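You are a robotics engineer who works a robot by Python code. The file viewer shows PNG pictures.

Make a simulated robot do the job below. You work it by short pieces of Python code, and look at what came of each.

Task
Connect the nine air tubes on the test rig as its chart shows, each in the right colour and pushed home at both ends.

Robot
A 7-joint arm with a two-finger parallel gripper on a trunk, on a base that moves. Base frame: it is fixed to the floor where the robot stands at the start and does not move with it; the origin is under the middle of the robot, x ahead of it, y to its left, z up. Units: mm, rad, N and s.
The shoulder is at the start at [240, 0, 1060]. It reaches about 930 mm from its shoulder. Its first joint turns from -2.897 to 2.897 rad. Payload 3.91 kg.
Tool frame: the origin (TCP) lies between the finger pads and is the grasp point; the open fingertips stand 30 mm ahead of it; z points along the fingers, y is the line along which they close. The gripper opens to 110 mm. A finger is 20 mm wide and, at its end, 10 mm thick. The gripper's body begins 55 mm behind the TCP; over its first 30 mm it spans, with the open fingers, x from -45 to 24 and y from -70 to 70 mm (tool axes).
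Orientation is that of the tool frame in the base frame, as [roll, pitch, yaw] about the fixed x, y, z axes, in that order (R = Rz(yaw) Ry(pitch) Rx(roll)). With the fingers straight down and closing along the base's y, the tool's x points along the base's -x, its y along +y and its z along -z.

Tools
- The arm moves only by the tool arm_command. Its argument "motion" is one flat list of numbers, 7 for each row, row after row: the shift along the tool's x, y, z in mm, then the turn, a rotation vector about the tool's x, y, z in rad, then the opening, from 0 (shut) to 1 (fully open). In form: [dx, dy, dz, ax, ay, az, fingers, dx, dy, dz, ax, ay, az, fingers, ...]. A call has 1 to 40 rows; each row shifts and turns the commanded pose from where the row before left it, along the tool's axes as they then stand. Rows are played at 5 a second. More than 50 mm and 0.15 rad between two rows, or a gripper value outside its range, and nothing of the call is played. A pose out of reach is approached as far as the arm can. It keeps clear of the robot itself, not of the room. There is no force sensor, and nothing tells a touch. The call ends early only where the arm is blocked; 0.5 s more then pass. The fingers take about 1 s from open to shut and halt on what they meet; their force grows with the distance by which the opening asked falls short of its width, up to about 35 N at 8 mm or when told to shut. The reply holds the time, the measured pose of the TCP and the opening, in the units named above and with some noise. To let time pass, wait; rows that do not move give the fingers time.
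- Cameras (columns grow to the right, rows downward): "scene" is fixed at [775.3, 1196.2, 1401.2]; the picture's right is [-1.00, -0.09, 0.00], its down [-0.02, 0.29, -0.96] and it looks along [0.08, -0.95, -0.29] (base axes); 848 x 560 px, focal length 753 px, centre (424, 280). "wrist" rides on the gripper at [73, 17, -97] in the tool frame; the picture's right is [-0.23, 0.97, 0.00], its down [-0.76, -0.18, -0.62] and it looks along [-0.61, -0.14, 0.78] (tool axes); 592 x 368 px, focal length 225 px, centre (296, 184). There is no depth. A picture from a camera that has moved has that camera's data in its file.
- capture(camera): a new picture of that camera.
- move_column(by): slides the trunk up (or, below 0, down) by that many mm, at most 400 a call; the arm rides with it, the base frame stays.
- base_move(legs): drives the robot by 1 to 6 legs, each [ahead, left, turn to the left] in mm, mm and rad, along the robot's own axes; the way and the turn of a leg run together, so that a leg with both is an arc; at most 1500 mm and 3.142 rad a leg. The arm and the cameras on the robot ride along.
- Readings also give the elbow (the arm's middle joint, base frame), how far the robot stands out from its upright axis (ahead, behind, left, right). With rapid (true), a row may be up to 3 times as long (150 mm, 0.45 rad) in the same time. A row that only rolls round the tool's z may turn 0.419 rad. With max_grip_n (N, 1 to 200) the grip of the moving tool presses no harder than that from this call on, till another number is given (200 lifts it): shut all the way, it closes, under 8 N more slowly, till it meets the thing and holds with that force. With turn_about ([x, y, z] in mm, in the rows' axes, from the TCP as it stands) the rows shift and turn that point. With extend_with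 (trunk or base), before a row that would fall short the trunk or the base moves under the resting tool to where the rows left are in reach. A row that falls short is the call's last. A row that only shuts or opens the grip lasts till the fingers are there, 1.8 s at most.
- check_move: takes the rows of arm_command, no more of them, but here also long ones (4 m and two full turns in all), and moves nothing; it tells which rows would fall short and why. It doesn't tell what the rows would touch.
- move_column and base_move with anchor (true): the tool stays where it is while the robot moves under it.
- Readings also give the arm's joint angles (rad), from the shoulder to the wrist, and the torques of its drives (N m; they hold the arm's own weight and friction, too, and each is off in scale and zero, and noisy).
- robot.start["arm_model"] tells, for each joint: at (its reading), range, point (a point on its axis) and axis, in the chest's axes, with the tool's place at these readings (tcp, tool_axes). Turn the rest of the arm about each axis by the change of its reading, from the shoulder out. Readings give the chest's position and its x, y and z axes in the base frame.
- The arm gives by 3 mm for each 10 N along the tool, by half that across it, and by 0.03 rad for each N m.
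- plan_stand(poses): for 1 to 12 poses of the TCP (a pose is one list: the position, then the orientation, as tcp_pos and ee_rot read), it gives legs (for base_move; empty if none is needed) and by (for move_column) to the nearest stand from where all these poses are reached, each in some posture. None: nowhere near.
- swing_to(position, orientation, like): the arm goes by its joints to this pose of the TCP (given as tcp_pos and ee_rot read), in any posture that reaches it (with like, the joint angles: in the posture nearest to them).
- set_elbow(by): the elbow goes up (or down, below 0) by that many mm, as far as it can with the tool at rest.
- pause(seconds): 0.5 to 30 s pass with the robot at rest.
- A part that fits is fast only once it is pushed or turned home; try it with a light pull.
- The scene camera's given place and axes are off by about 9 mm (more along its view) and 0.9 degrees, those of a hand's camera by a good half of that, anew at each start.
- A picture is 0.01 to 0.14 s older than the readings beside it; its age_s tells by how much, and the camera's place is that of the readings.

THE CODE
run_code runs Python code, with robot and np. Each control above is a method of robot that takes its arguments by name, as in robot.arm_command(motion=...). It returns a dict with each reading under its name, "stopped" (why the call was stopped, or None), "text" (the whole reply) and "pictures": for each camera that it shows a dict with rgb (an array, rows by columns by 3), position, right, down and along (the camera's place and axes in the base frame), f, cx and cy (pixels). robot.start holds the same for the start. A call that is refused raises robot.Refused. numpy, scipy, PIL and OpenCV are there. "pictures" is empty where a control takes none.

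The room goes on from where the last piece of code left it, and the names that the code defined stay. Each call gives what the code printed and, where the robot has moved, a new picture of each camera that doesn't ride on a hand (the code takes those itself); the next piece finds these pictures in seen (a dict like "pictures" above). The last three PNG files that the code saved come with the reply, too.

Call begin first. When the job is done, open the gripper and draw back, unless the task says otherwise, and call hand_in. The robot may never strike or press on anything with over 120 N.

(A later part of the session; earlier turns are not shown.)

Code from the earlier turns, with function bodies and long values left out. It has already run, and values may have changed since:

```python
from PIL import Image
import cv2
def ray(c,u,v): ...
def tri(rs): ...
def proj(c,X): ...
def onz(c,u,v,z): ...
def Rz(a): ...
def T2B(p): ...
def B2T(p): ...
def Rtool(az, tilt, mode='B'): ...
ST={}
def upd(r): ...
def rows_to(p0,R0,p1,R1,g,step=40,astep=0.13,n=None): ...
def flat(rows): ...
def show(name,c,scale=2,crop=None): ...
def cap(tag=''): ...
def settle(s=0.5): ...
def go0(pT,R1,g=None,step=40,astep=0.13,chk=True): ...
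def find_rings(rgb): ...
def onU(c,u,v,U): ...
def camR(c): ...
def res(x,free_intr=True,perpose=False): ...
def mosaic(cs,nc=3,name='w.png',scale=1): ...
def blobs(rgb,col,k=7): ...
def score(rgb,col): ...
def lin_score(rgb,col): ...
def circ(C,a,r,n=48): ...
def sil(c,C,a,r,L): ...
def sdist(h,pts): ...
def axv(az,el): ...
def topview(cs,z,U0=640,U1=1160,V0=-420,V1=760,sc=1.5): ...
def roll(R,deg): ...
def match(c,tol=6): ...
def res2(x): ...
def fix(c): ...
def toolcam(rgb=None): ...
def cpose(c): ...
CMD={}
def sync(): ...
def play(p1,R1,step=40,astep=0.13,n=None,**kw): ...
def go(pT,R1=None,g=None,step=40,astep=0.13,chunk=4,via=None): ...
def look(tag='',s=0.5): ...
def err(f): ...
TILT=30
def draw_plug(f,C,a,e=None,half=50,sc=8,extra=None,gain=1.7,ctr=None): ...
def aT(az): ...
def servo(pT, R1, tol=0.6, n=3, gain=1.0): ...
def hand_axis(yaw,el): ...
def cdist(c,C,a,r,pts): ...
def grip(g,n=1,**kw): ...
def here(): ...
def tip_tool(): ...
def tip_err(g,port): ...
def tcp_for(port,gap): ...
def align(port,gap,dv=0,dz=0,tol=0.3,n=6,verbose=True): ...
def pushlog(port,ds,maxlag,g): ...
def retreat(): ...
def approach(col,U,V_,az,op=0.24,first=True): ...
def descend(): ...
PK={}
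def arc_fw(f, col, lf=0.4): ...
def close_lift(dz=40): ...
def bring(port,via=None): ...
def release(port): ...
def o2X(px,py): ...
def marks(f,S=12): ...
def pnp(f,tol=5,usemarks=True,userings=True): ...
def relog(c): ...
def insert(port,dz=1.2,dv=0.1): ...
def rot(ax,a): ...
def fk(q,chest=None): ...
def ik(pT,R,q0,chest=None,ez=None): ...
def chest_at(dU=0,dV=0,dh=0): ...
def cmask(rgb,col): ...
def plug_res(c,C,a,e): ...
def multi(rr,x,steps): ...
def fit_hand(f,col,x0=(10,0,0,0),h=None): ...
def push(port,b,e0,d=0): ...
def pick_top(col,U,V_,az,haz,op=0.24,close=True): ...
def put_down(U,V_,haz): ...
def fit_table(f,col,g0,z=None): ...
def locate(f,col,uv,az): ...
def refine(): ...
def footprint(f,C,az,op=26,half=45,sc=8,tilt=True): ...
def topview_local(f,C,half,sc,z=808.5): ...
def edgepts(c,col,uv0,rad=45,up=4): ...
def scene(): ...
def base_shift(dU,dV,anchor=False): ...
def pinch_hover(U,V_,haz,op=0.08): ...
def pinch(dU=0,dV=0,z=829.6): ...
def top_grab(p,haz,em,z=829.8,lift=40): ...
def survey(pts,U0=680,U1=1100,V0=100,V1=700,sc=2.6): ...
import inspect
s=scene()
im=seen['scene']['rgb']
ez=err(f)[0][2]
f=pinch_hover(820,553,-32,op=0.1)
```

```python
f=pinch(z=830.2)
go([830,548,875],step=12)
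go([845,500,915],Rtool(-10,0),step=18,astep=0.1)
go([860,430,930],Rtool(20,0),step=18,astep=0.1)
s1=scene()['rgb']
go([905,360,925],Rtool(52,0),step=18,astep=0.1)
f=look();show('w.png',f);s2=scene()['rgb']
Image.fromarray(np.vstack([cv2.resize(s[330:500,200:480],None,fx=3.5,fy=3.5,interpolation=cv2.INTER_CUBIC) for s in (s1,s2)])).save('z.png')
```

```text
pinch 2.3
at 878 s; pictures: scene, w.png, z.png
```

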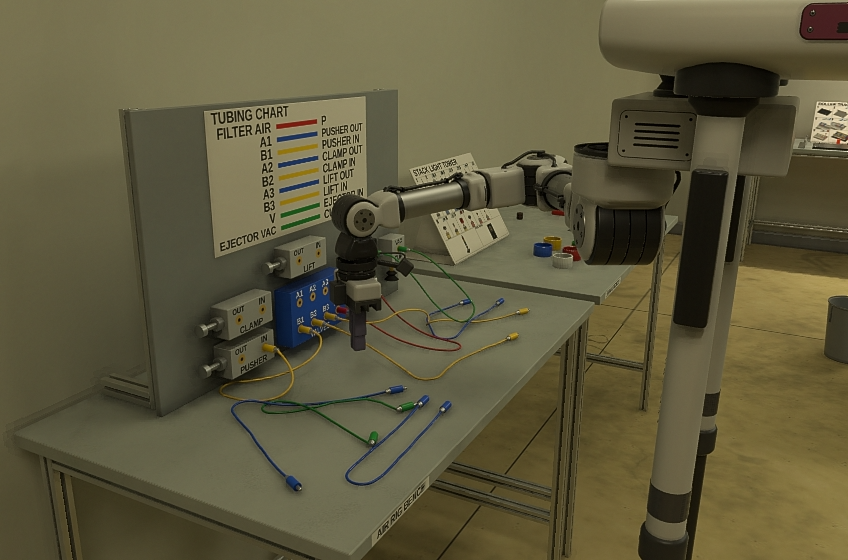

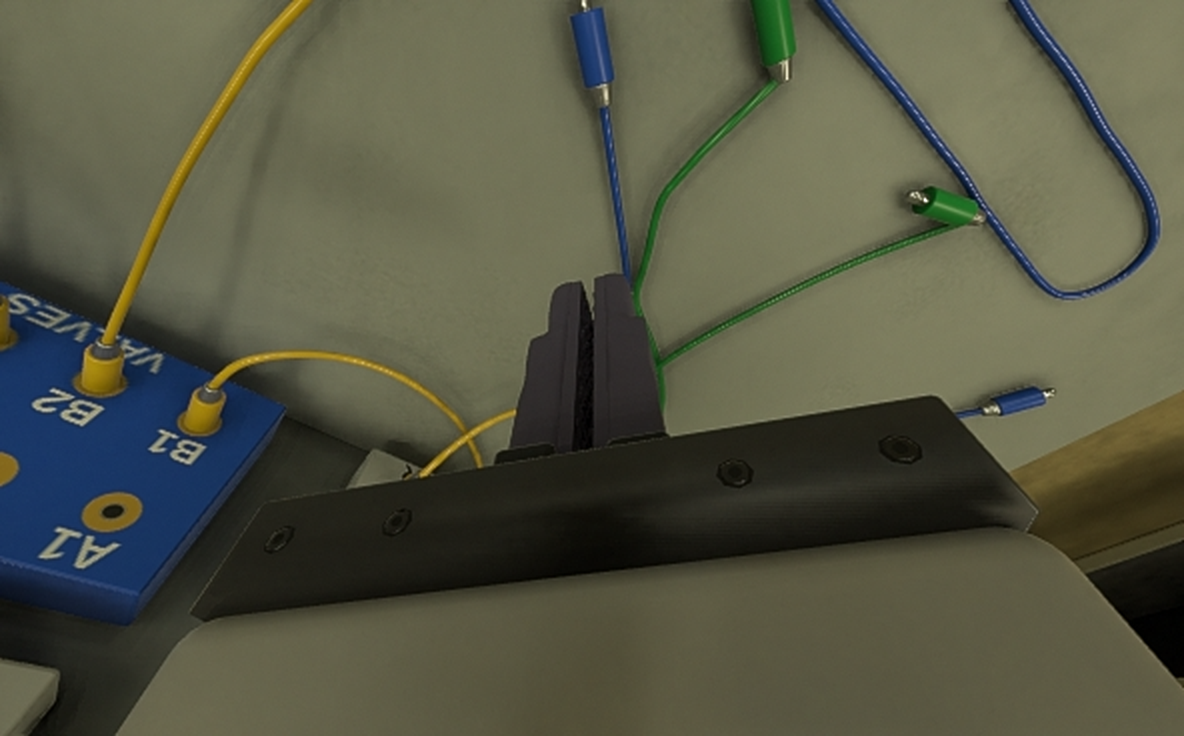

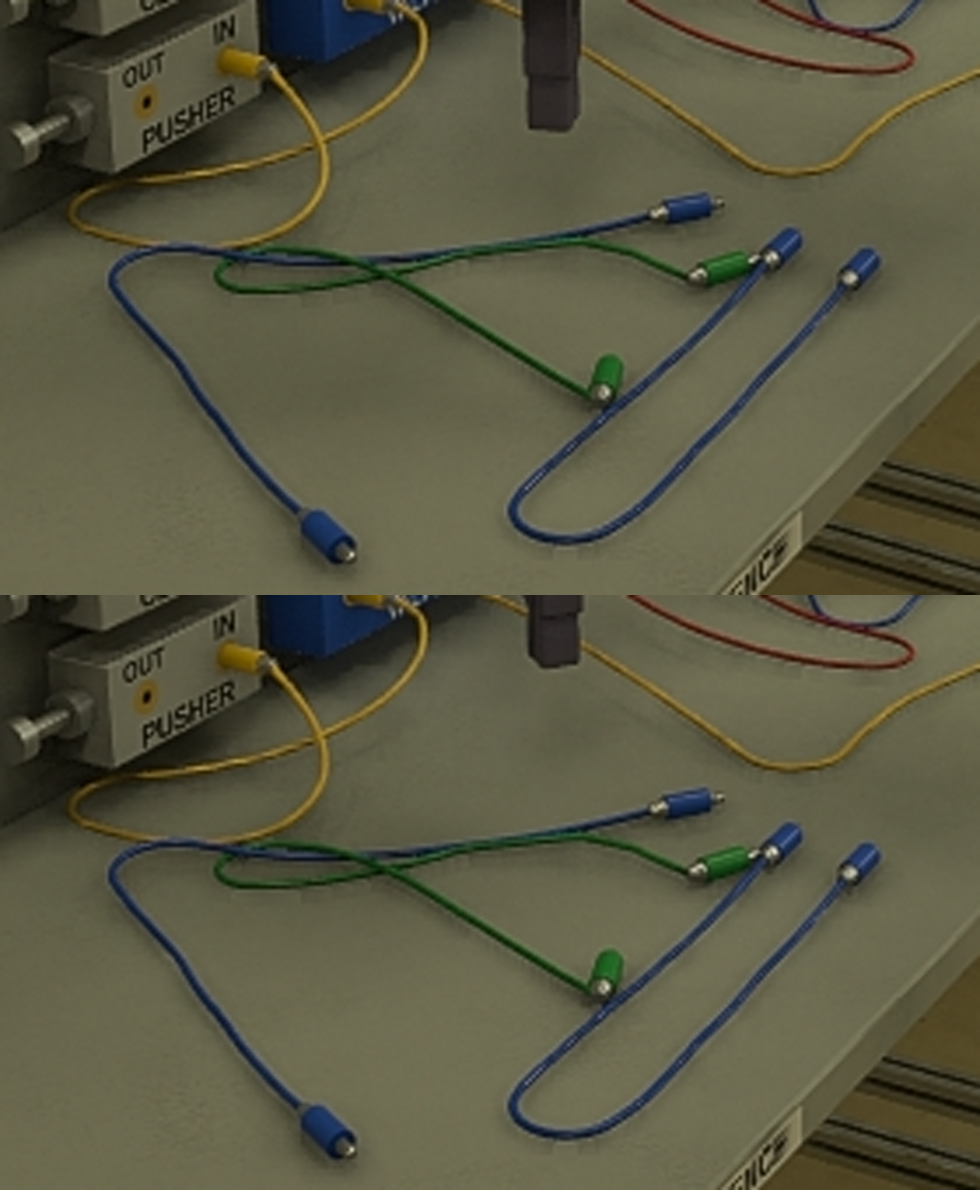

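```python
go([880,400,980],Rtool(10,0))
fs=survey([[860,480,990],[930,400,990]],U0=720,U1=1100,V0=220,V1=680,sc=2.8)
```

```text
at 884 s; pictures: scene, top.png
```

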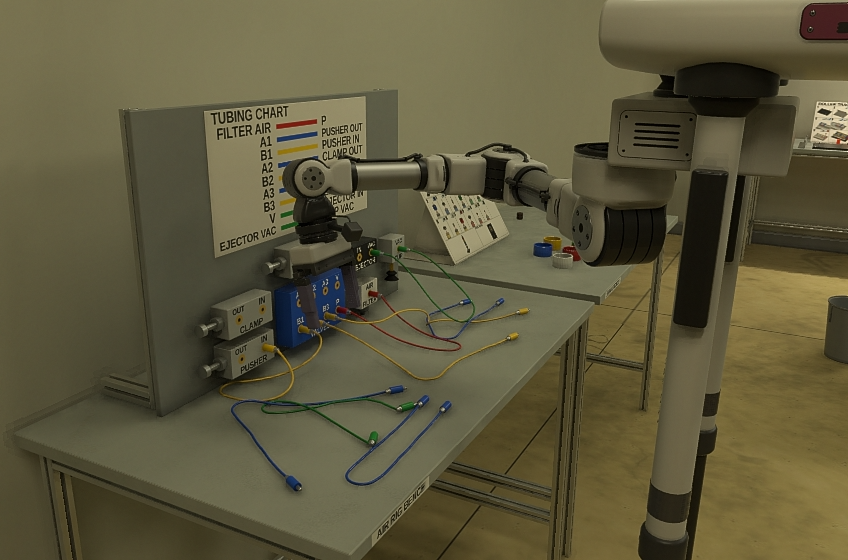

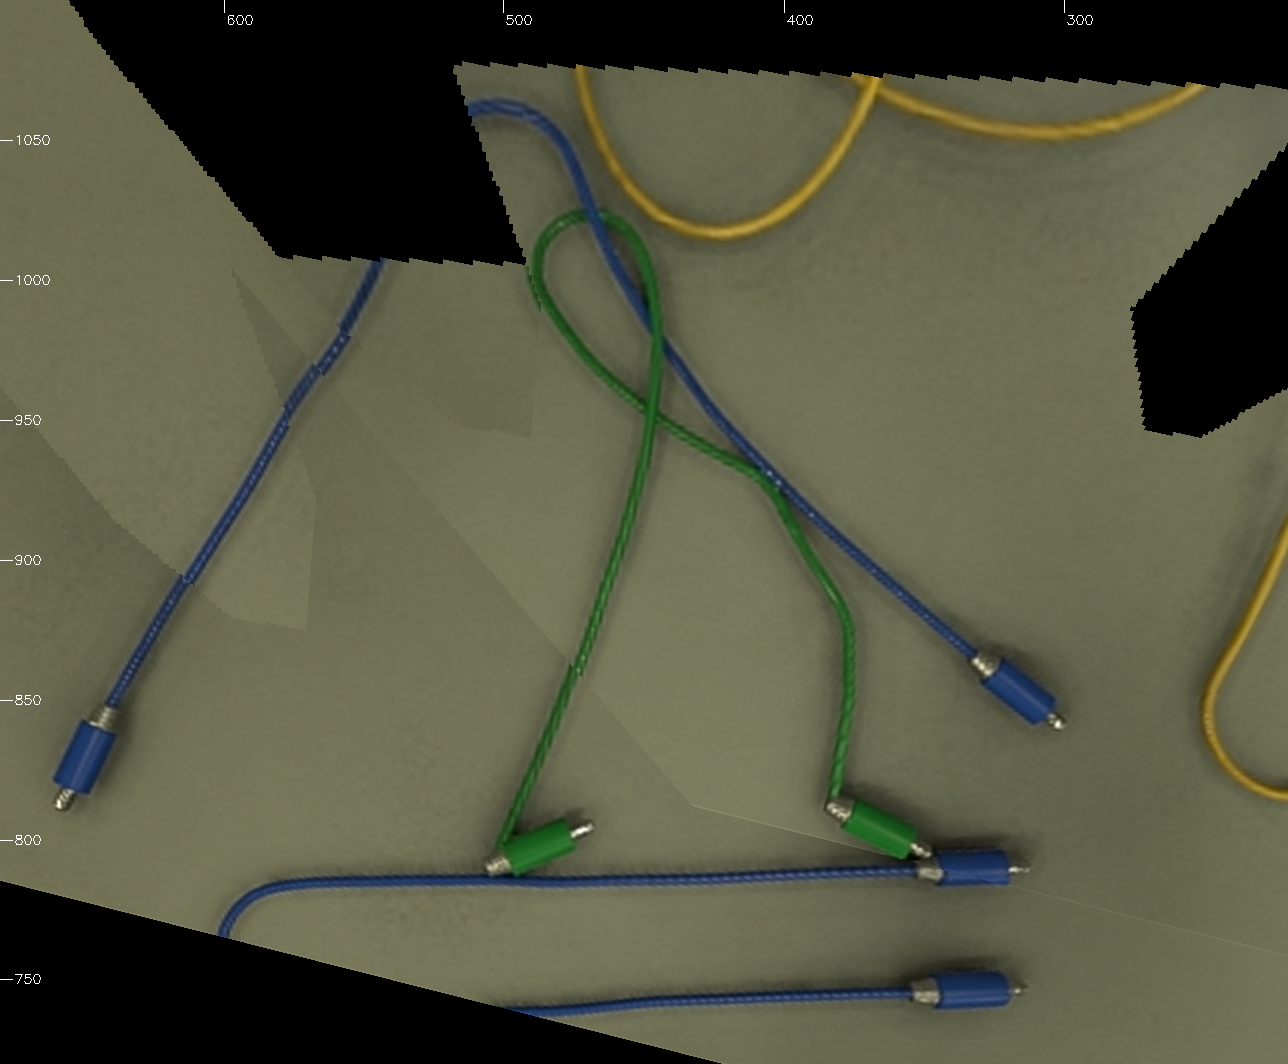

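```python
go([840,480,940],Rtool(-15,0),g=0.1)
f=pinch_hover(834,485.5,-23,op=0.1)
a=np.array(Image.open('z.png'));Image.fromarray(a).save('a.png')
```

```text
[0.822, 1.422, -1.824, 2.171, 1.304, -1.45, 1.801] [736.9, -165.6, 1102.2]
at 888 s; pictures: scene, z.png, a.png
```

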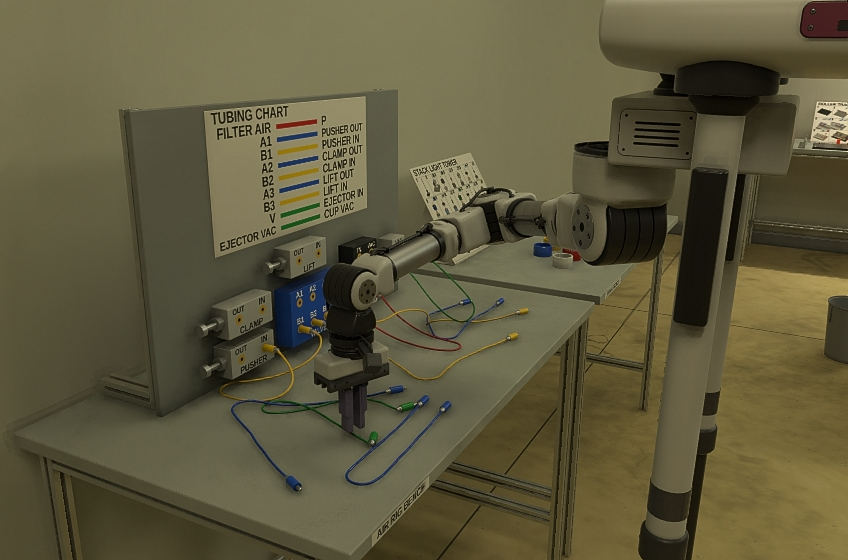

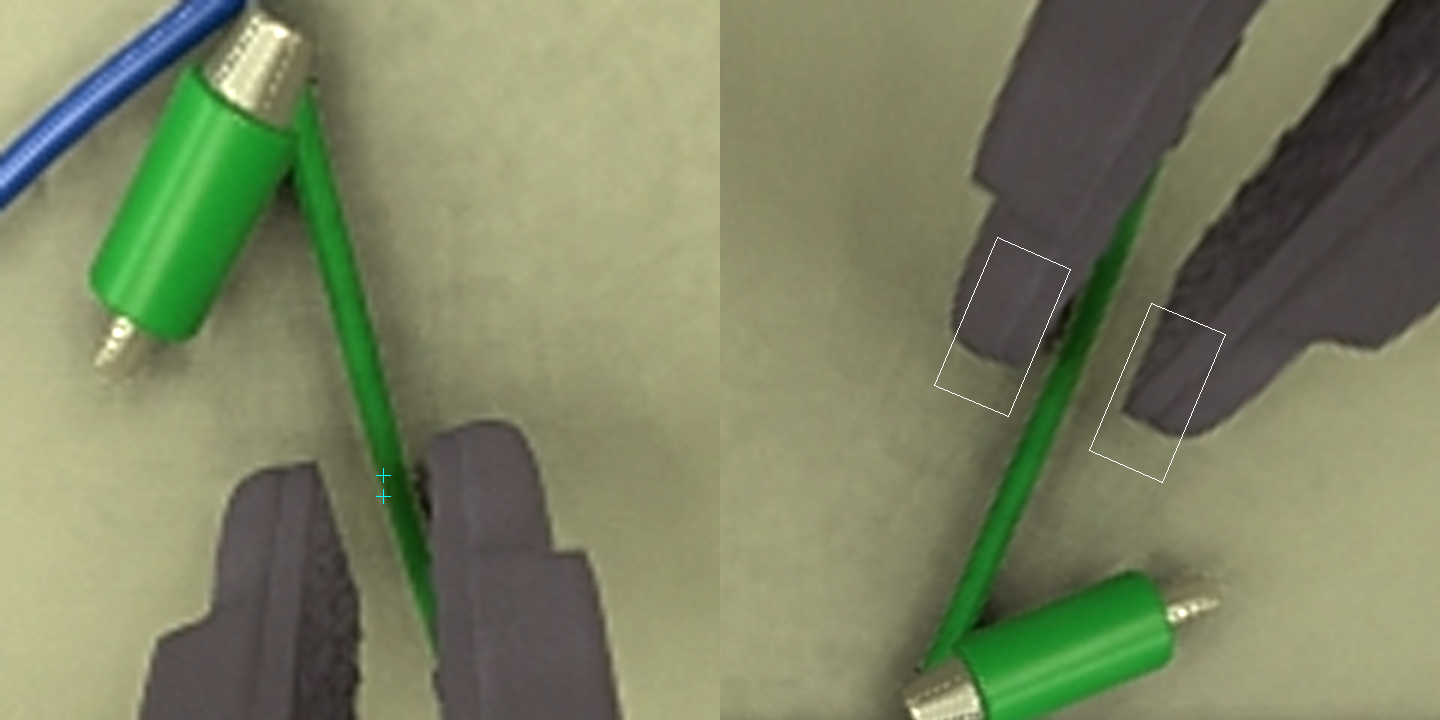

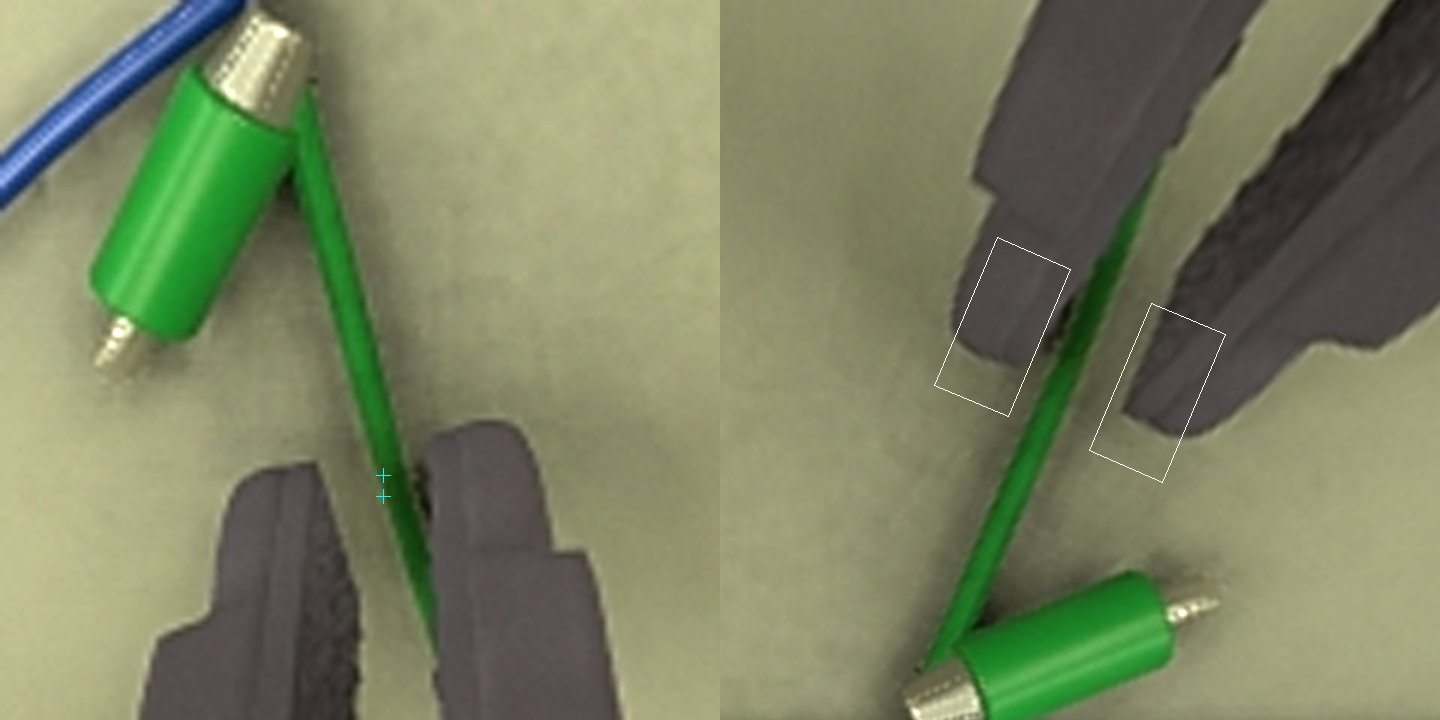

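```python
p=PK['pinch']+[0,0.7]
go(np.r_[p,829.4]-PK['em'],step=8);f=look();print(err(f));grip(0.05);grip(0.0,3);settle();print(ST['r']['opening'])
go(here()+[3,-1,30],step=10);f=look();show('w.png',f);print(ST['r']['opening'])
```

```text
(array([-1.07,  0.18, -1.67]), array([-0.    , -0.0005, -0.0023]))
2.5
2.6
at 894 s; pictures: scene, w.png
```

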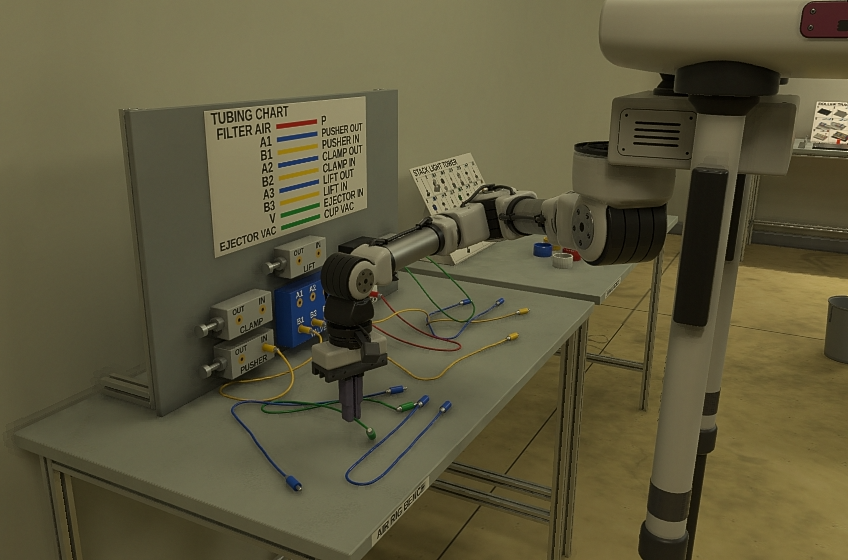

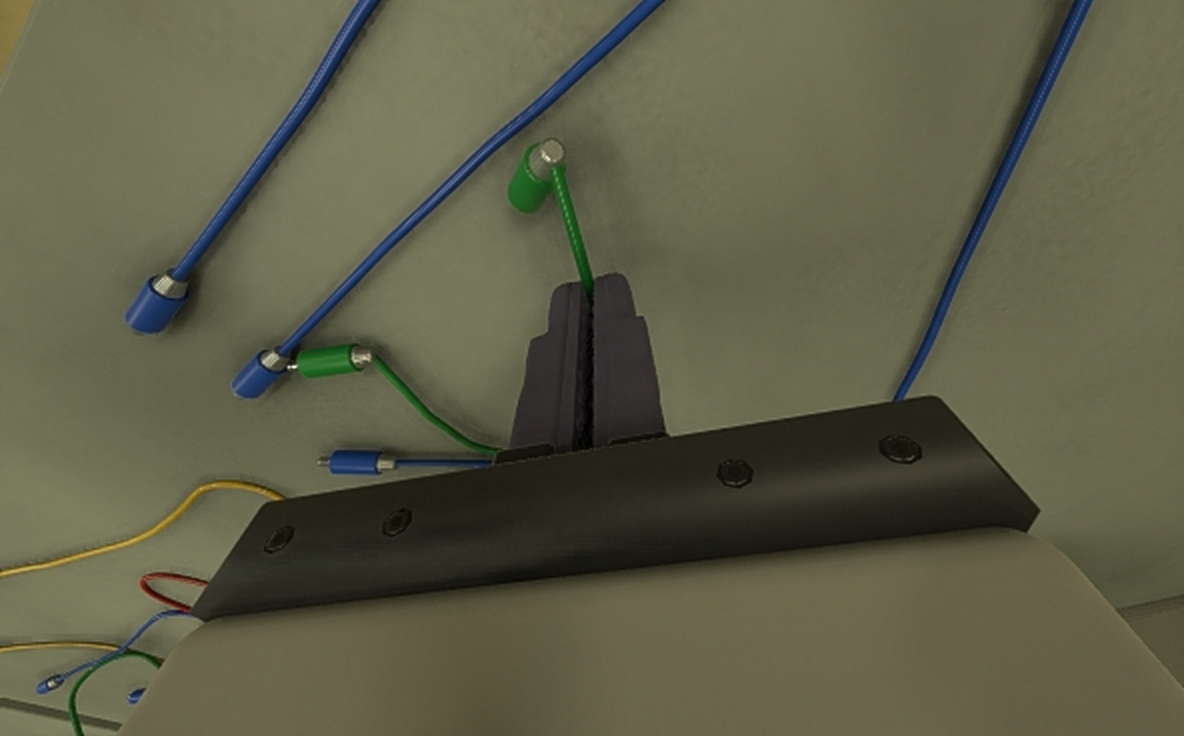

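```python
go([850,470,905],Rtool(-12,0),step=15,astep=0.1)
go([865,410,920],Rtool(18,0),step=15,astep=0.1)
s1=scene()['rgb'];print(ST['r']['opening'])
go([905,345,915],Rtool(48,0),step=15,astep=0.1)
f=look();show('w.png',f);s2=scene()['rgb'];print(ST['r']['opening'])
Image.fromarray(np.vstack([cv2.resize(s[330:500,200:480],None,fx=3.5,fy=3.5,interpolation=cv2.INTER_CUBIC) for s in (s1,s2)])).save('z.png')
```

```text
2.6
2.6
at 901 s; pictures: scene, w.png, z.png
```

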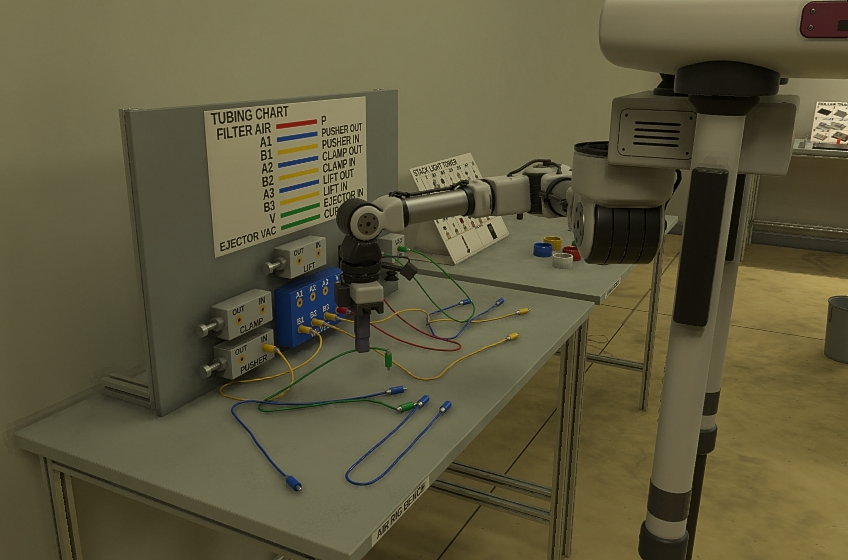

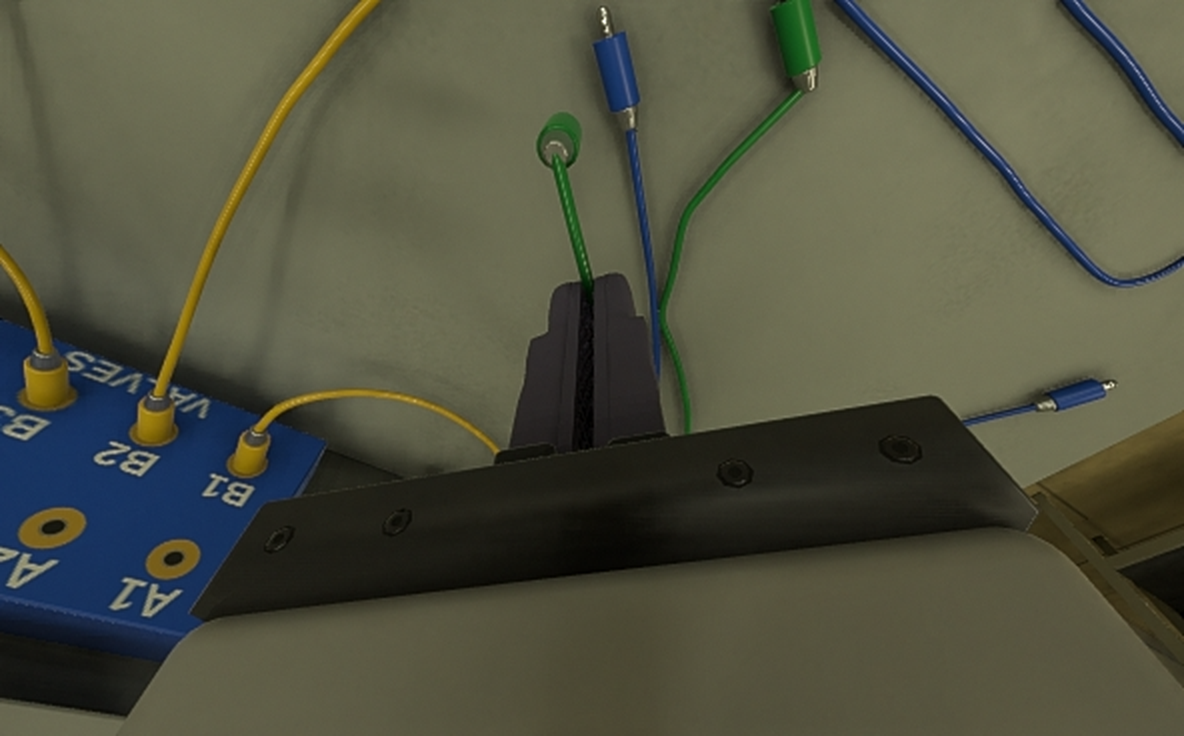

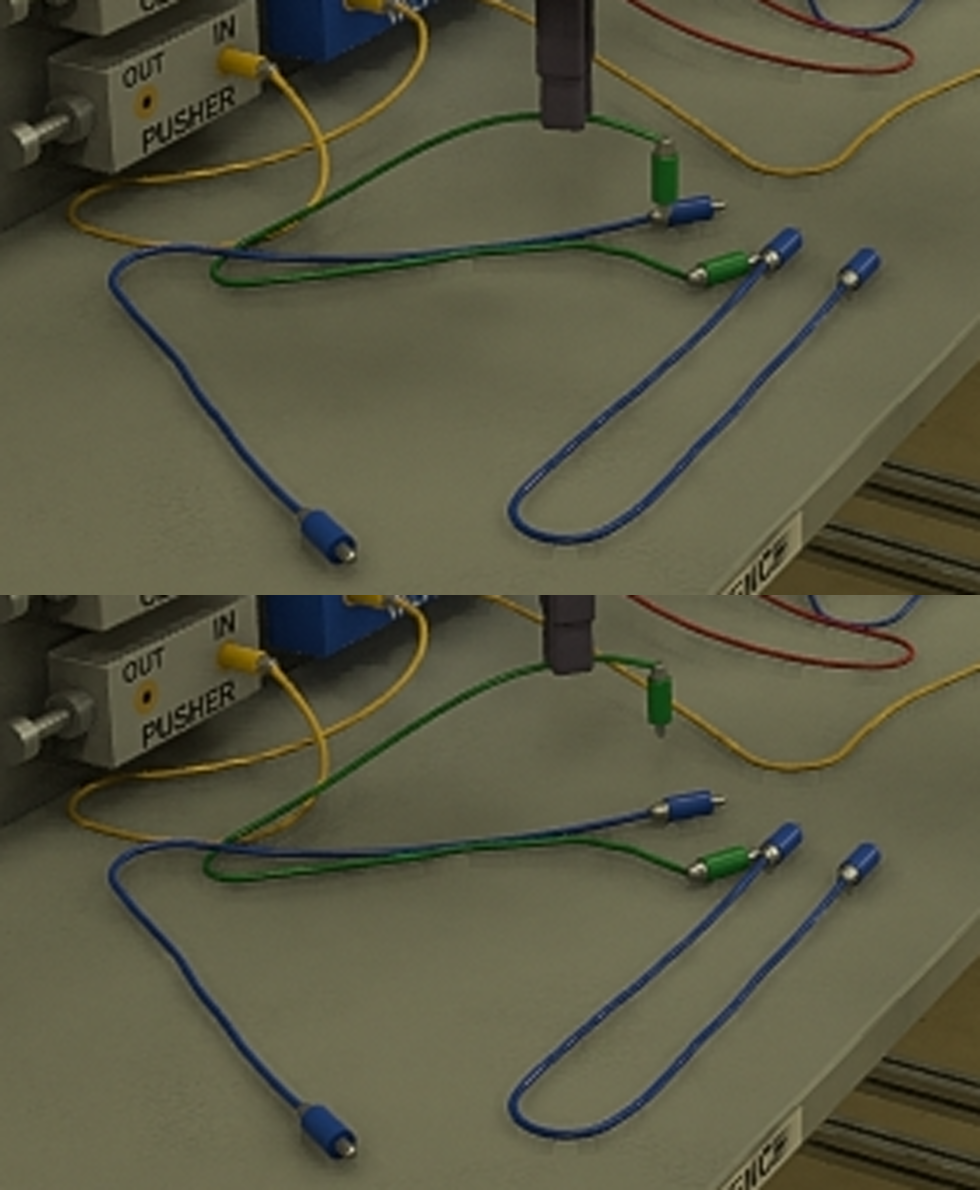

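```python
go([968,290,900],Rtool(82,0),step=15,astep=0.1)
f=look();ez=err(f)[0][2]
go([968,290,876-ez],step=8)
for th in (25,50,70,88):
    t=np.radians(th);go([968-12*np.sin(t),290+38*np.sin(t),834+40*np.cos(t)-ez],step=8)
go(np.r_[here()[:2],831.5-ez])
f=look();show('a.png',f);grip(0.1,3);go(here()+[0,0,60],step=15)
go([900,380,980],Rtool(20,0))
fs=survey([[860,480,990],[930,330,990]],U0=720,U1=1100,V0=180,V1=680,sc=2.5)
```

```text
at 921 s; pictures: scene, a.png, top.png
```

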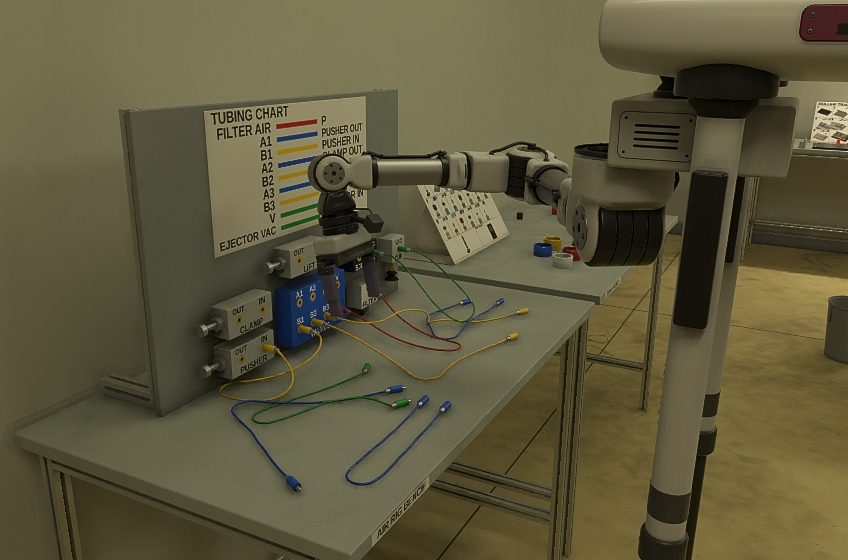

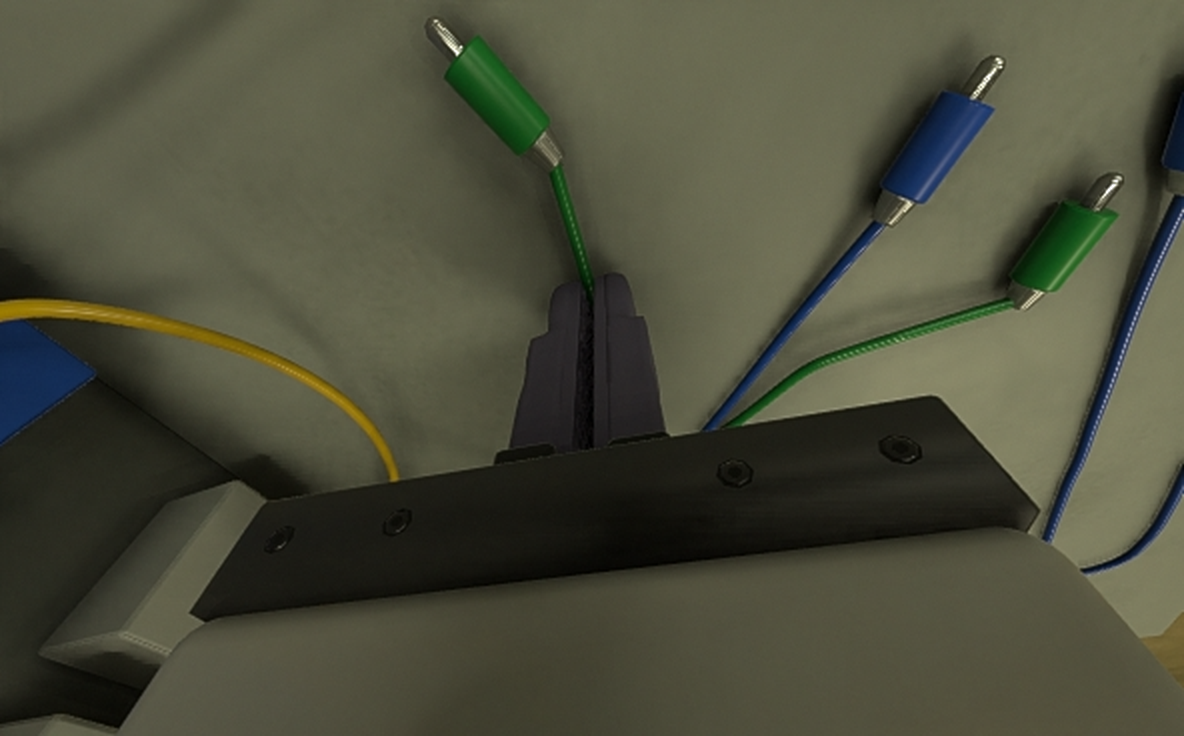

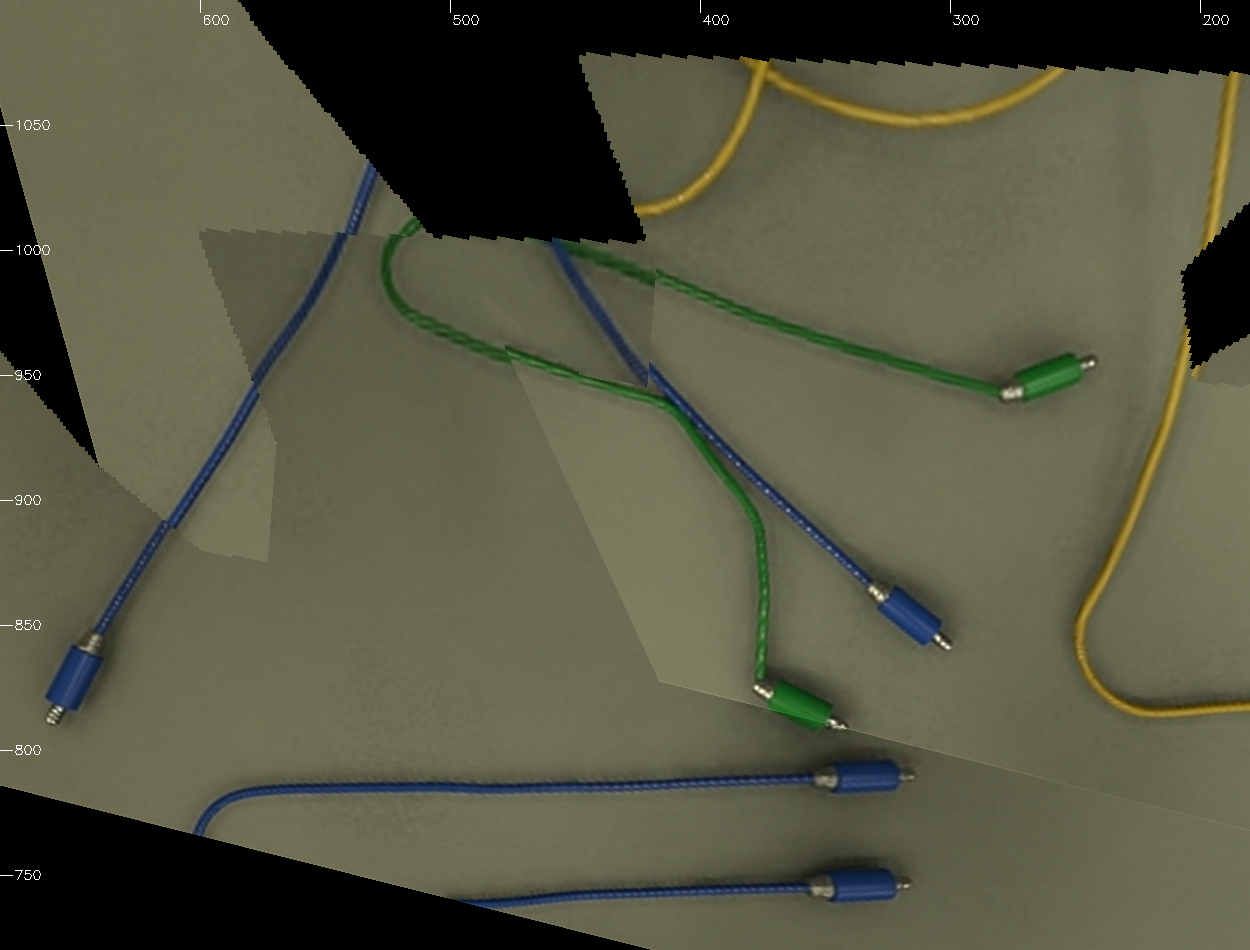

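```python
print(ST['r']['joint angles'],ST['r']['robot x, y, heading'])
def chk(path):
    rows=[];p0,R0=CMD['p'].copy(),CMD['R'].copy()
    for p,R in path:
        rows+=list(rows_to(p0,R0,T2B(p),R,ST['g'],150,0.45));p0,R0=T2B(p),R
    return robot.check_move(motion=flat(rows))['text']
for az in (-110,-120,-128):
    print(az,chk([([860,320,920],Rtool(-60,TILT)),([860,322,880],Rtool(az,TILT)),([860,322,828],Rtool(az,TILT))]))
```

```text
[0.995, 1.611, -1.532, 1.792, 1.772, -1.742, 0.833] [355.8, 242.6, -0.386]
-110 every row is in reach
-120 would fall short: row 6, 7 (row 6: joint 6, 7 at its end (1 is at the shoulder); short by 8.0 mm and 0.227 rad; another posture of the arm reaches the last pose; with extend_with the robot looks for a place from which the rows are in reach)
-128 would fall short: row 6, 7 (row 6: joint 6, 7 at its end (1 is at the shoulder); short by 11.0 mm and 0.349 rad; another posture of the arm reaches the last pose; with extend_with the robot looks for a place from which the rows are in reach)
at 921 s; pictures: scene
```

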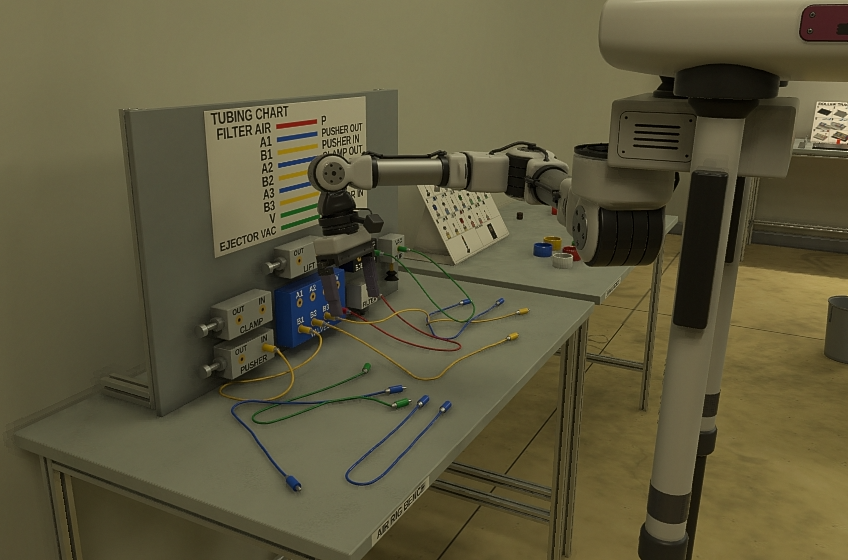

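```python
go([860,320,940],Rtool(30,0),g=0.24)
pick_top('b',854,316,-128,52)
print(here(),PK['haz'])
```

```text
hover [ 854.6  316.5 -128.4    0. ] 0.88 [1.265, 1.449, -1.733, 2.187, 1.375, -1.513, 0.047] [584.5, -205.5, 1110.7]
 low [ 853.9  316.4 -128.2    0. ] 0.87
 opening 11.3
[855.25018158 316.74223109 877.745     ] 51.707378332736624
at 931 s; pictures: scene, w.png
```

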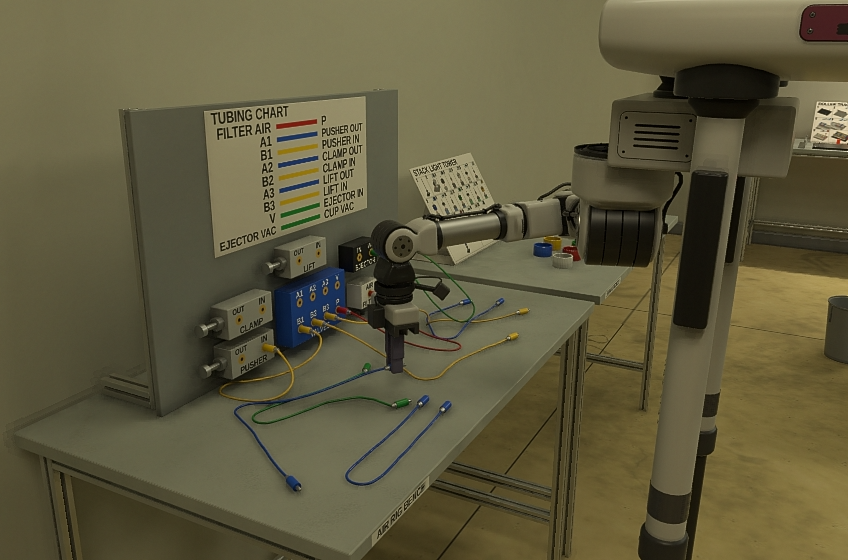

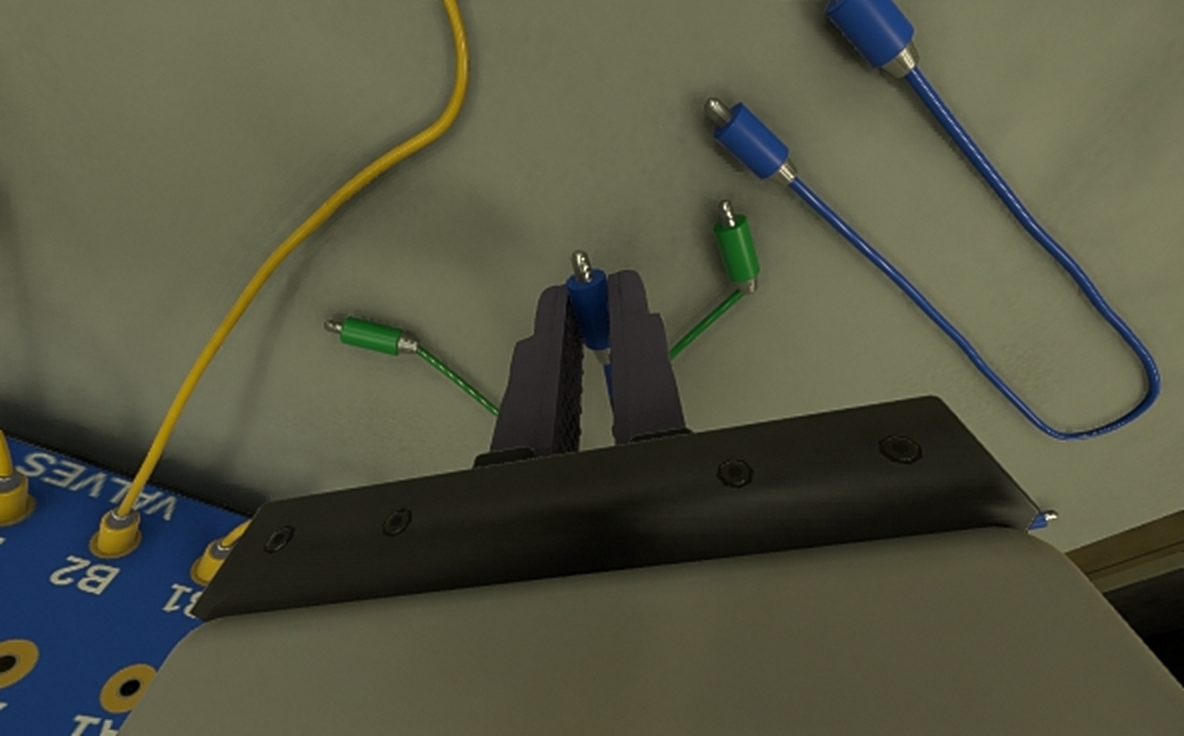

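```python
go([835,400,910],Rtool(75,0),step=18,astep=0.1)
go([830,490,900],Rtool(100,0),step=18,astep=0.1)
put_down(845,490,112)
go([860,480,970],Rtool(50,0))
fs=survey([[860,500,990],[950,430,990]],U0=720,U1=1100,V0=200,V1=700,sc=2.5)
```

```text
at 949 s; pictures: scene, top.png
```

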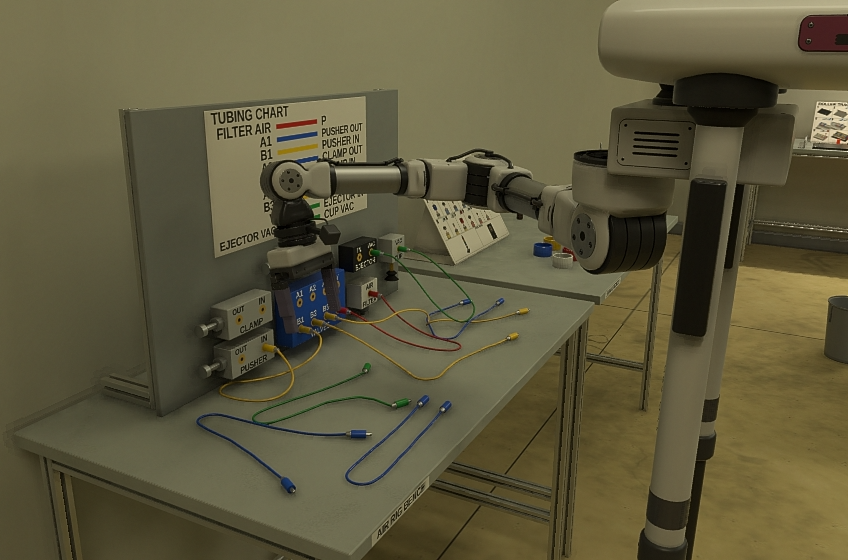

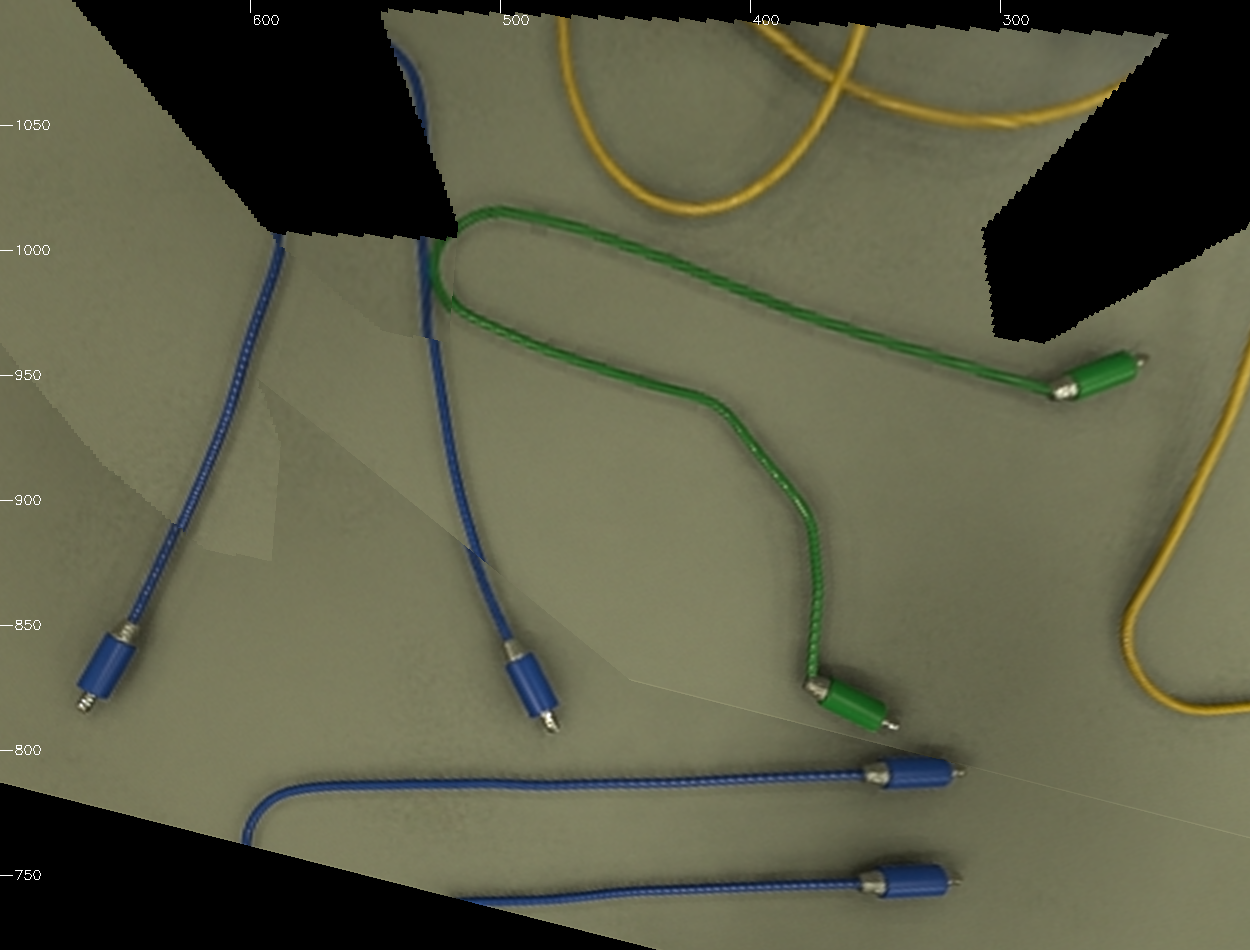

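```python
go([900,400,990],Rtool(-10,10),g=0.24)
base_shift(0,-110)
go([930,285,930],Rtool(-50,TILT))
approach('g',950,260,-70)
```

```text
base [229. 256.   0.] -0.39 [898. 290. 988.] [627.0, -295.7, 1176.4] [1.019, 1.613, -1.511, 2.18, 1.47, -1.559, 1.353]
 hover [950.  264.9 -69.9   0. ] 0.8 [0.747, 1.517, -1.808, 1.941, 1.101, -1.782, 2.452] [719.1, -259.8, 1129.8]
 low [946.8 263.7 -70.1   0. ] 0.76 [-2.1  -0.67 -1.2 ]
at 958 s; pictures: scene, z.png, w.png
```

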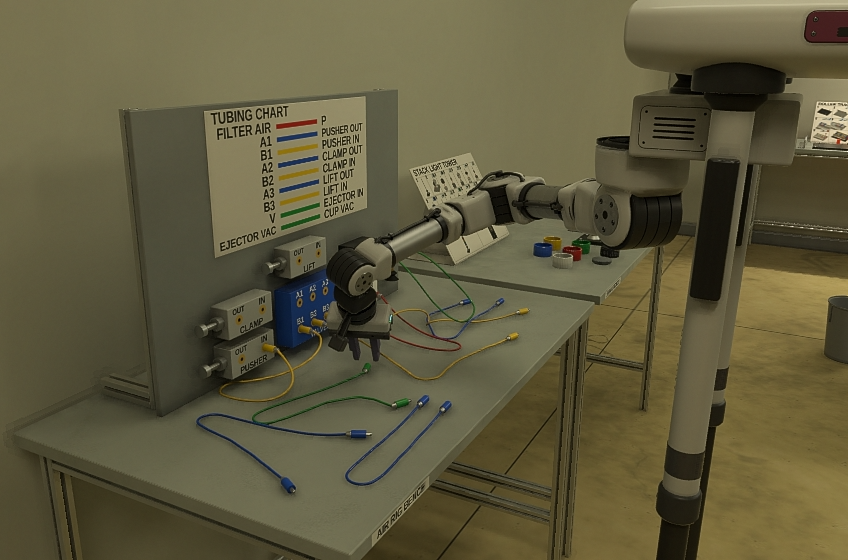

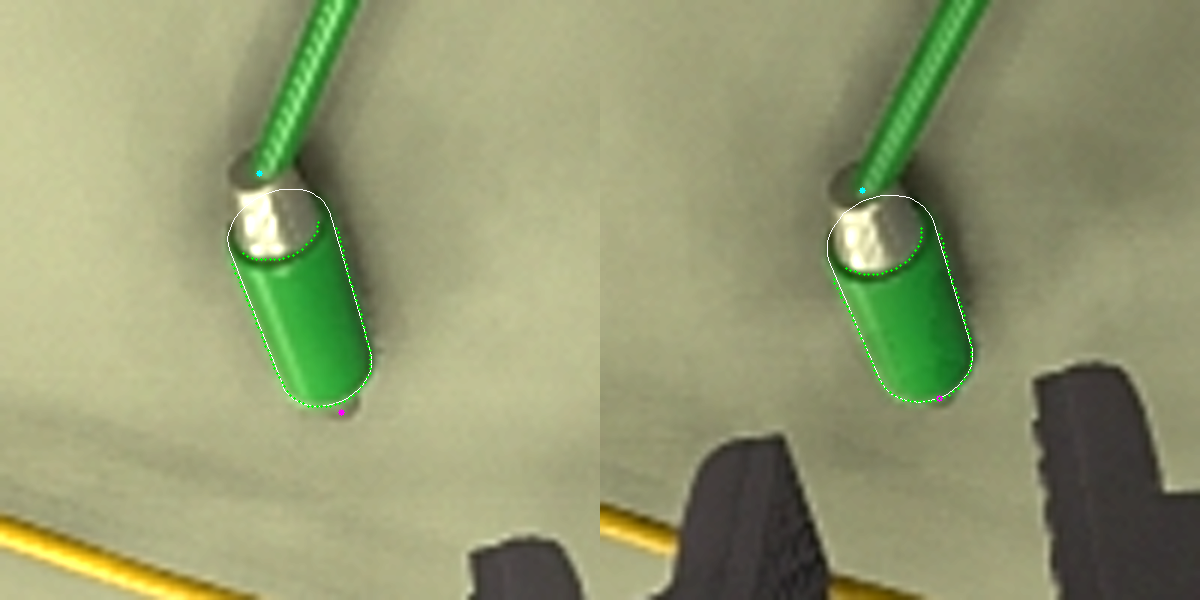

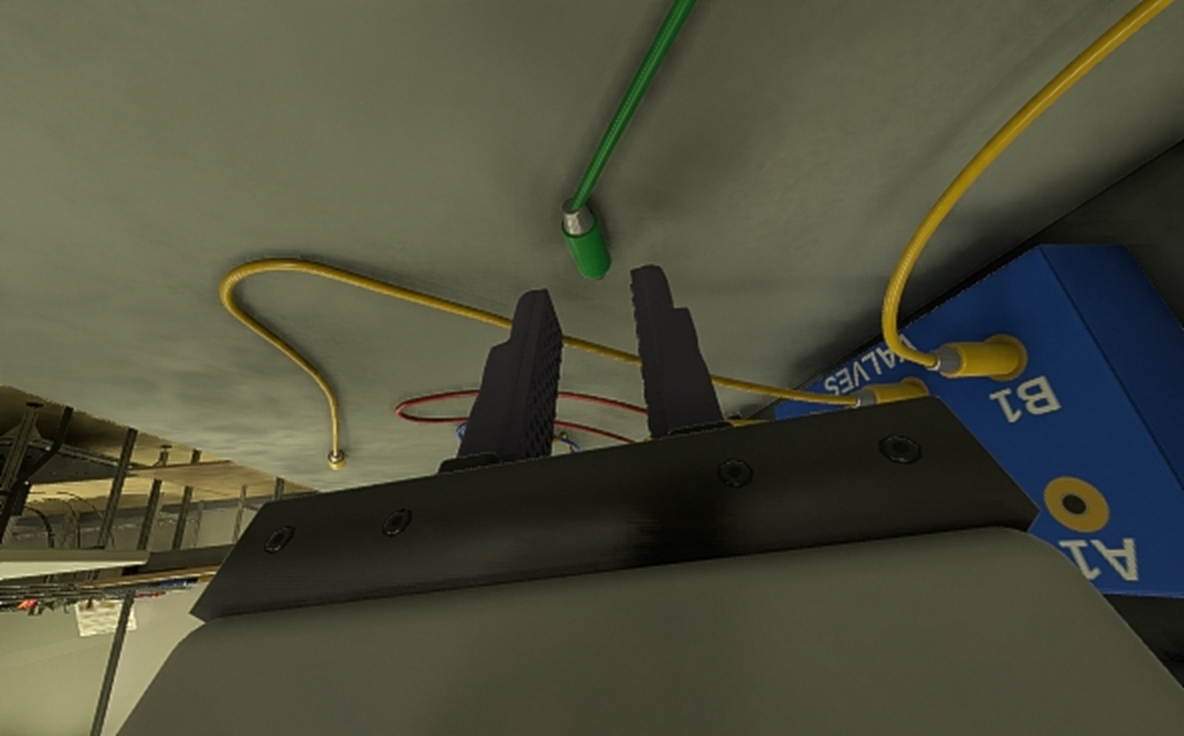

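```python
descend(); refine(); close_lift(60)
```

```text
near [8.61 0.06 0.44 0.  ] 0.76 [-0.19 -0.3  -0.59]
 down [7.32 0.13 0.78 0.  ] 0.75 (array([-0.55,  0.05,  2.5 ]), array([ 0.0012, -0.0033,  0.0022]))
 arc 7.1 7.67 7.72 opening 11.4
at 966 s; pictures: scene, w.png, z.png
```

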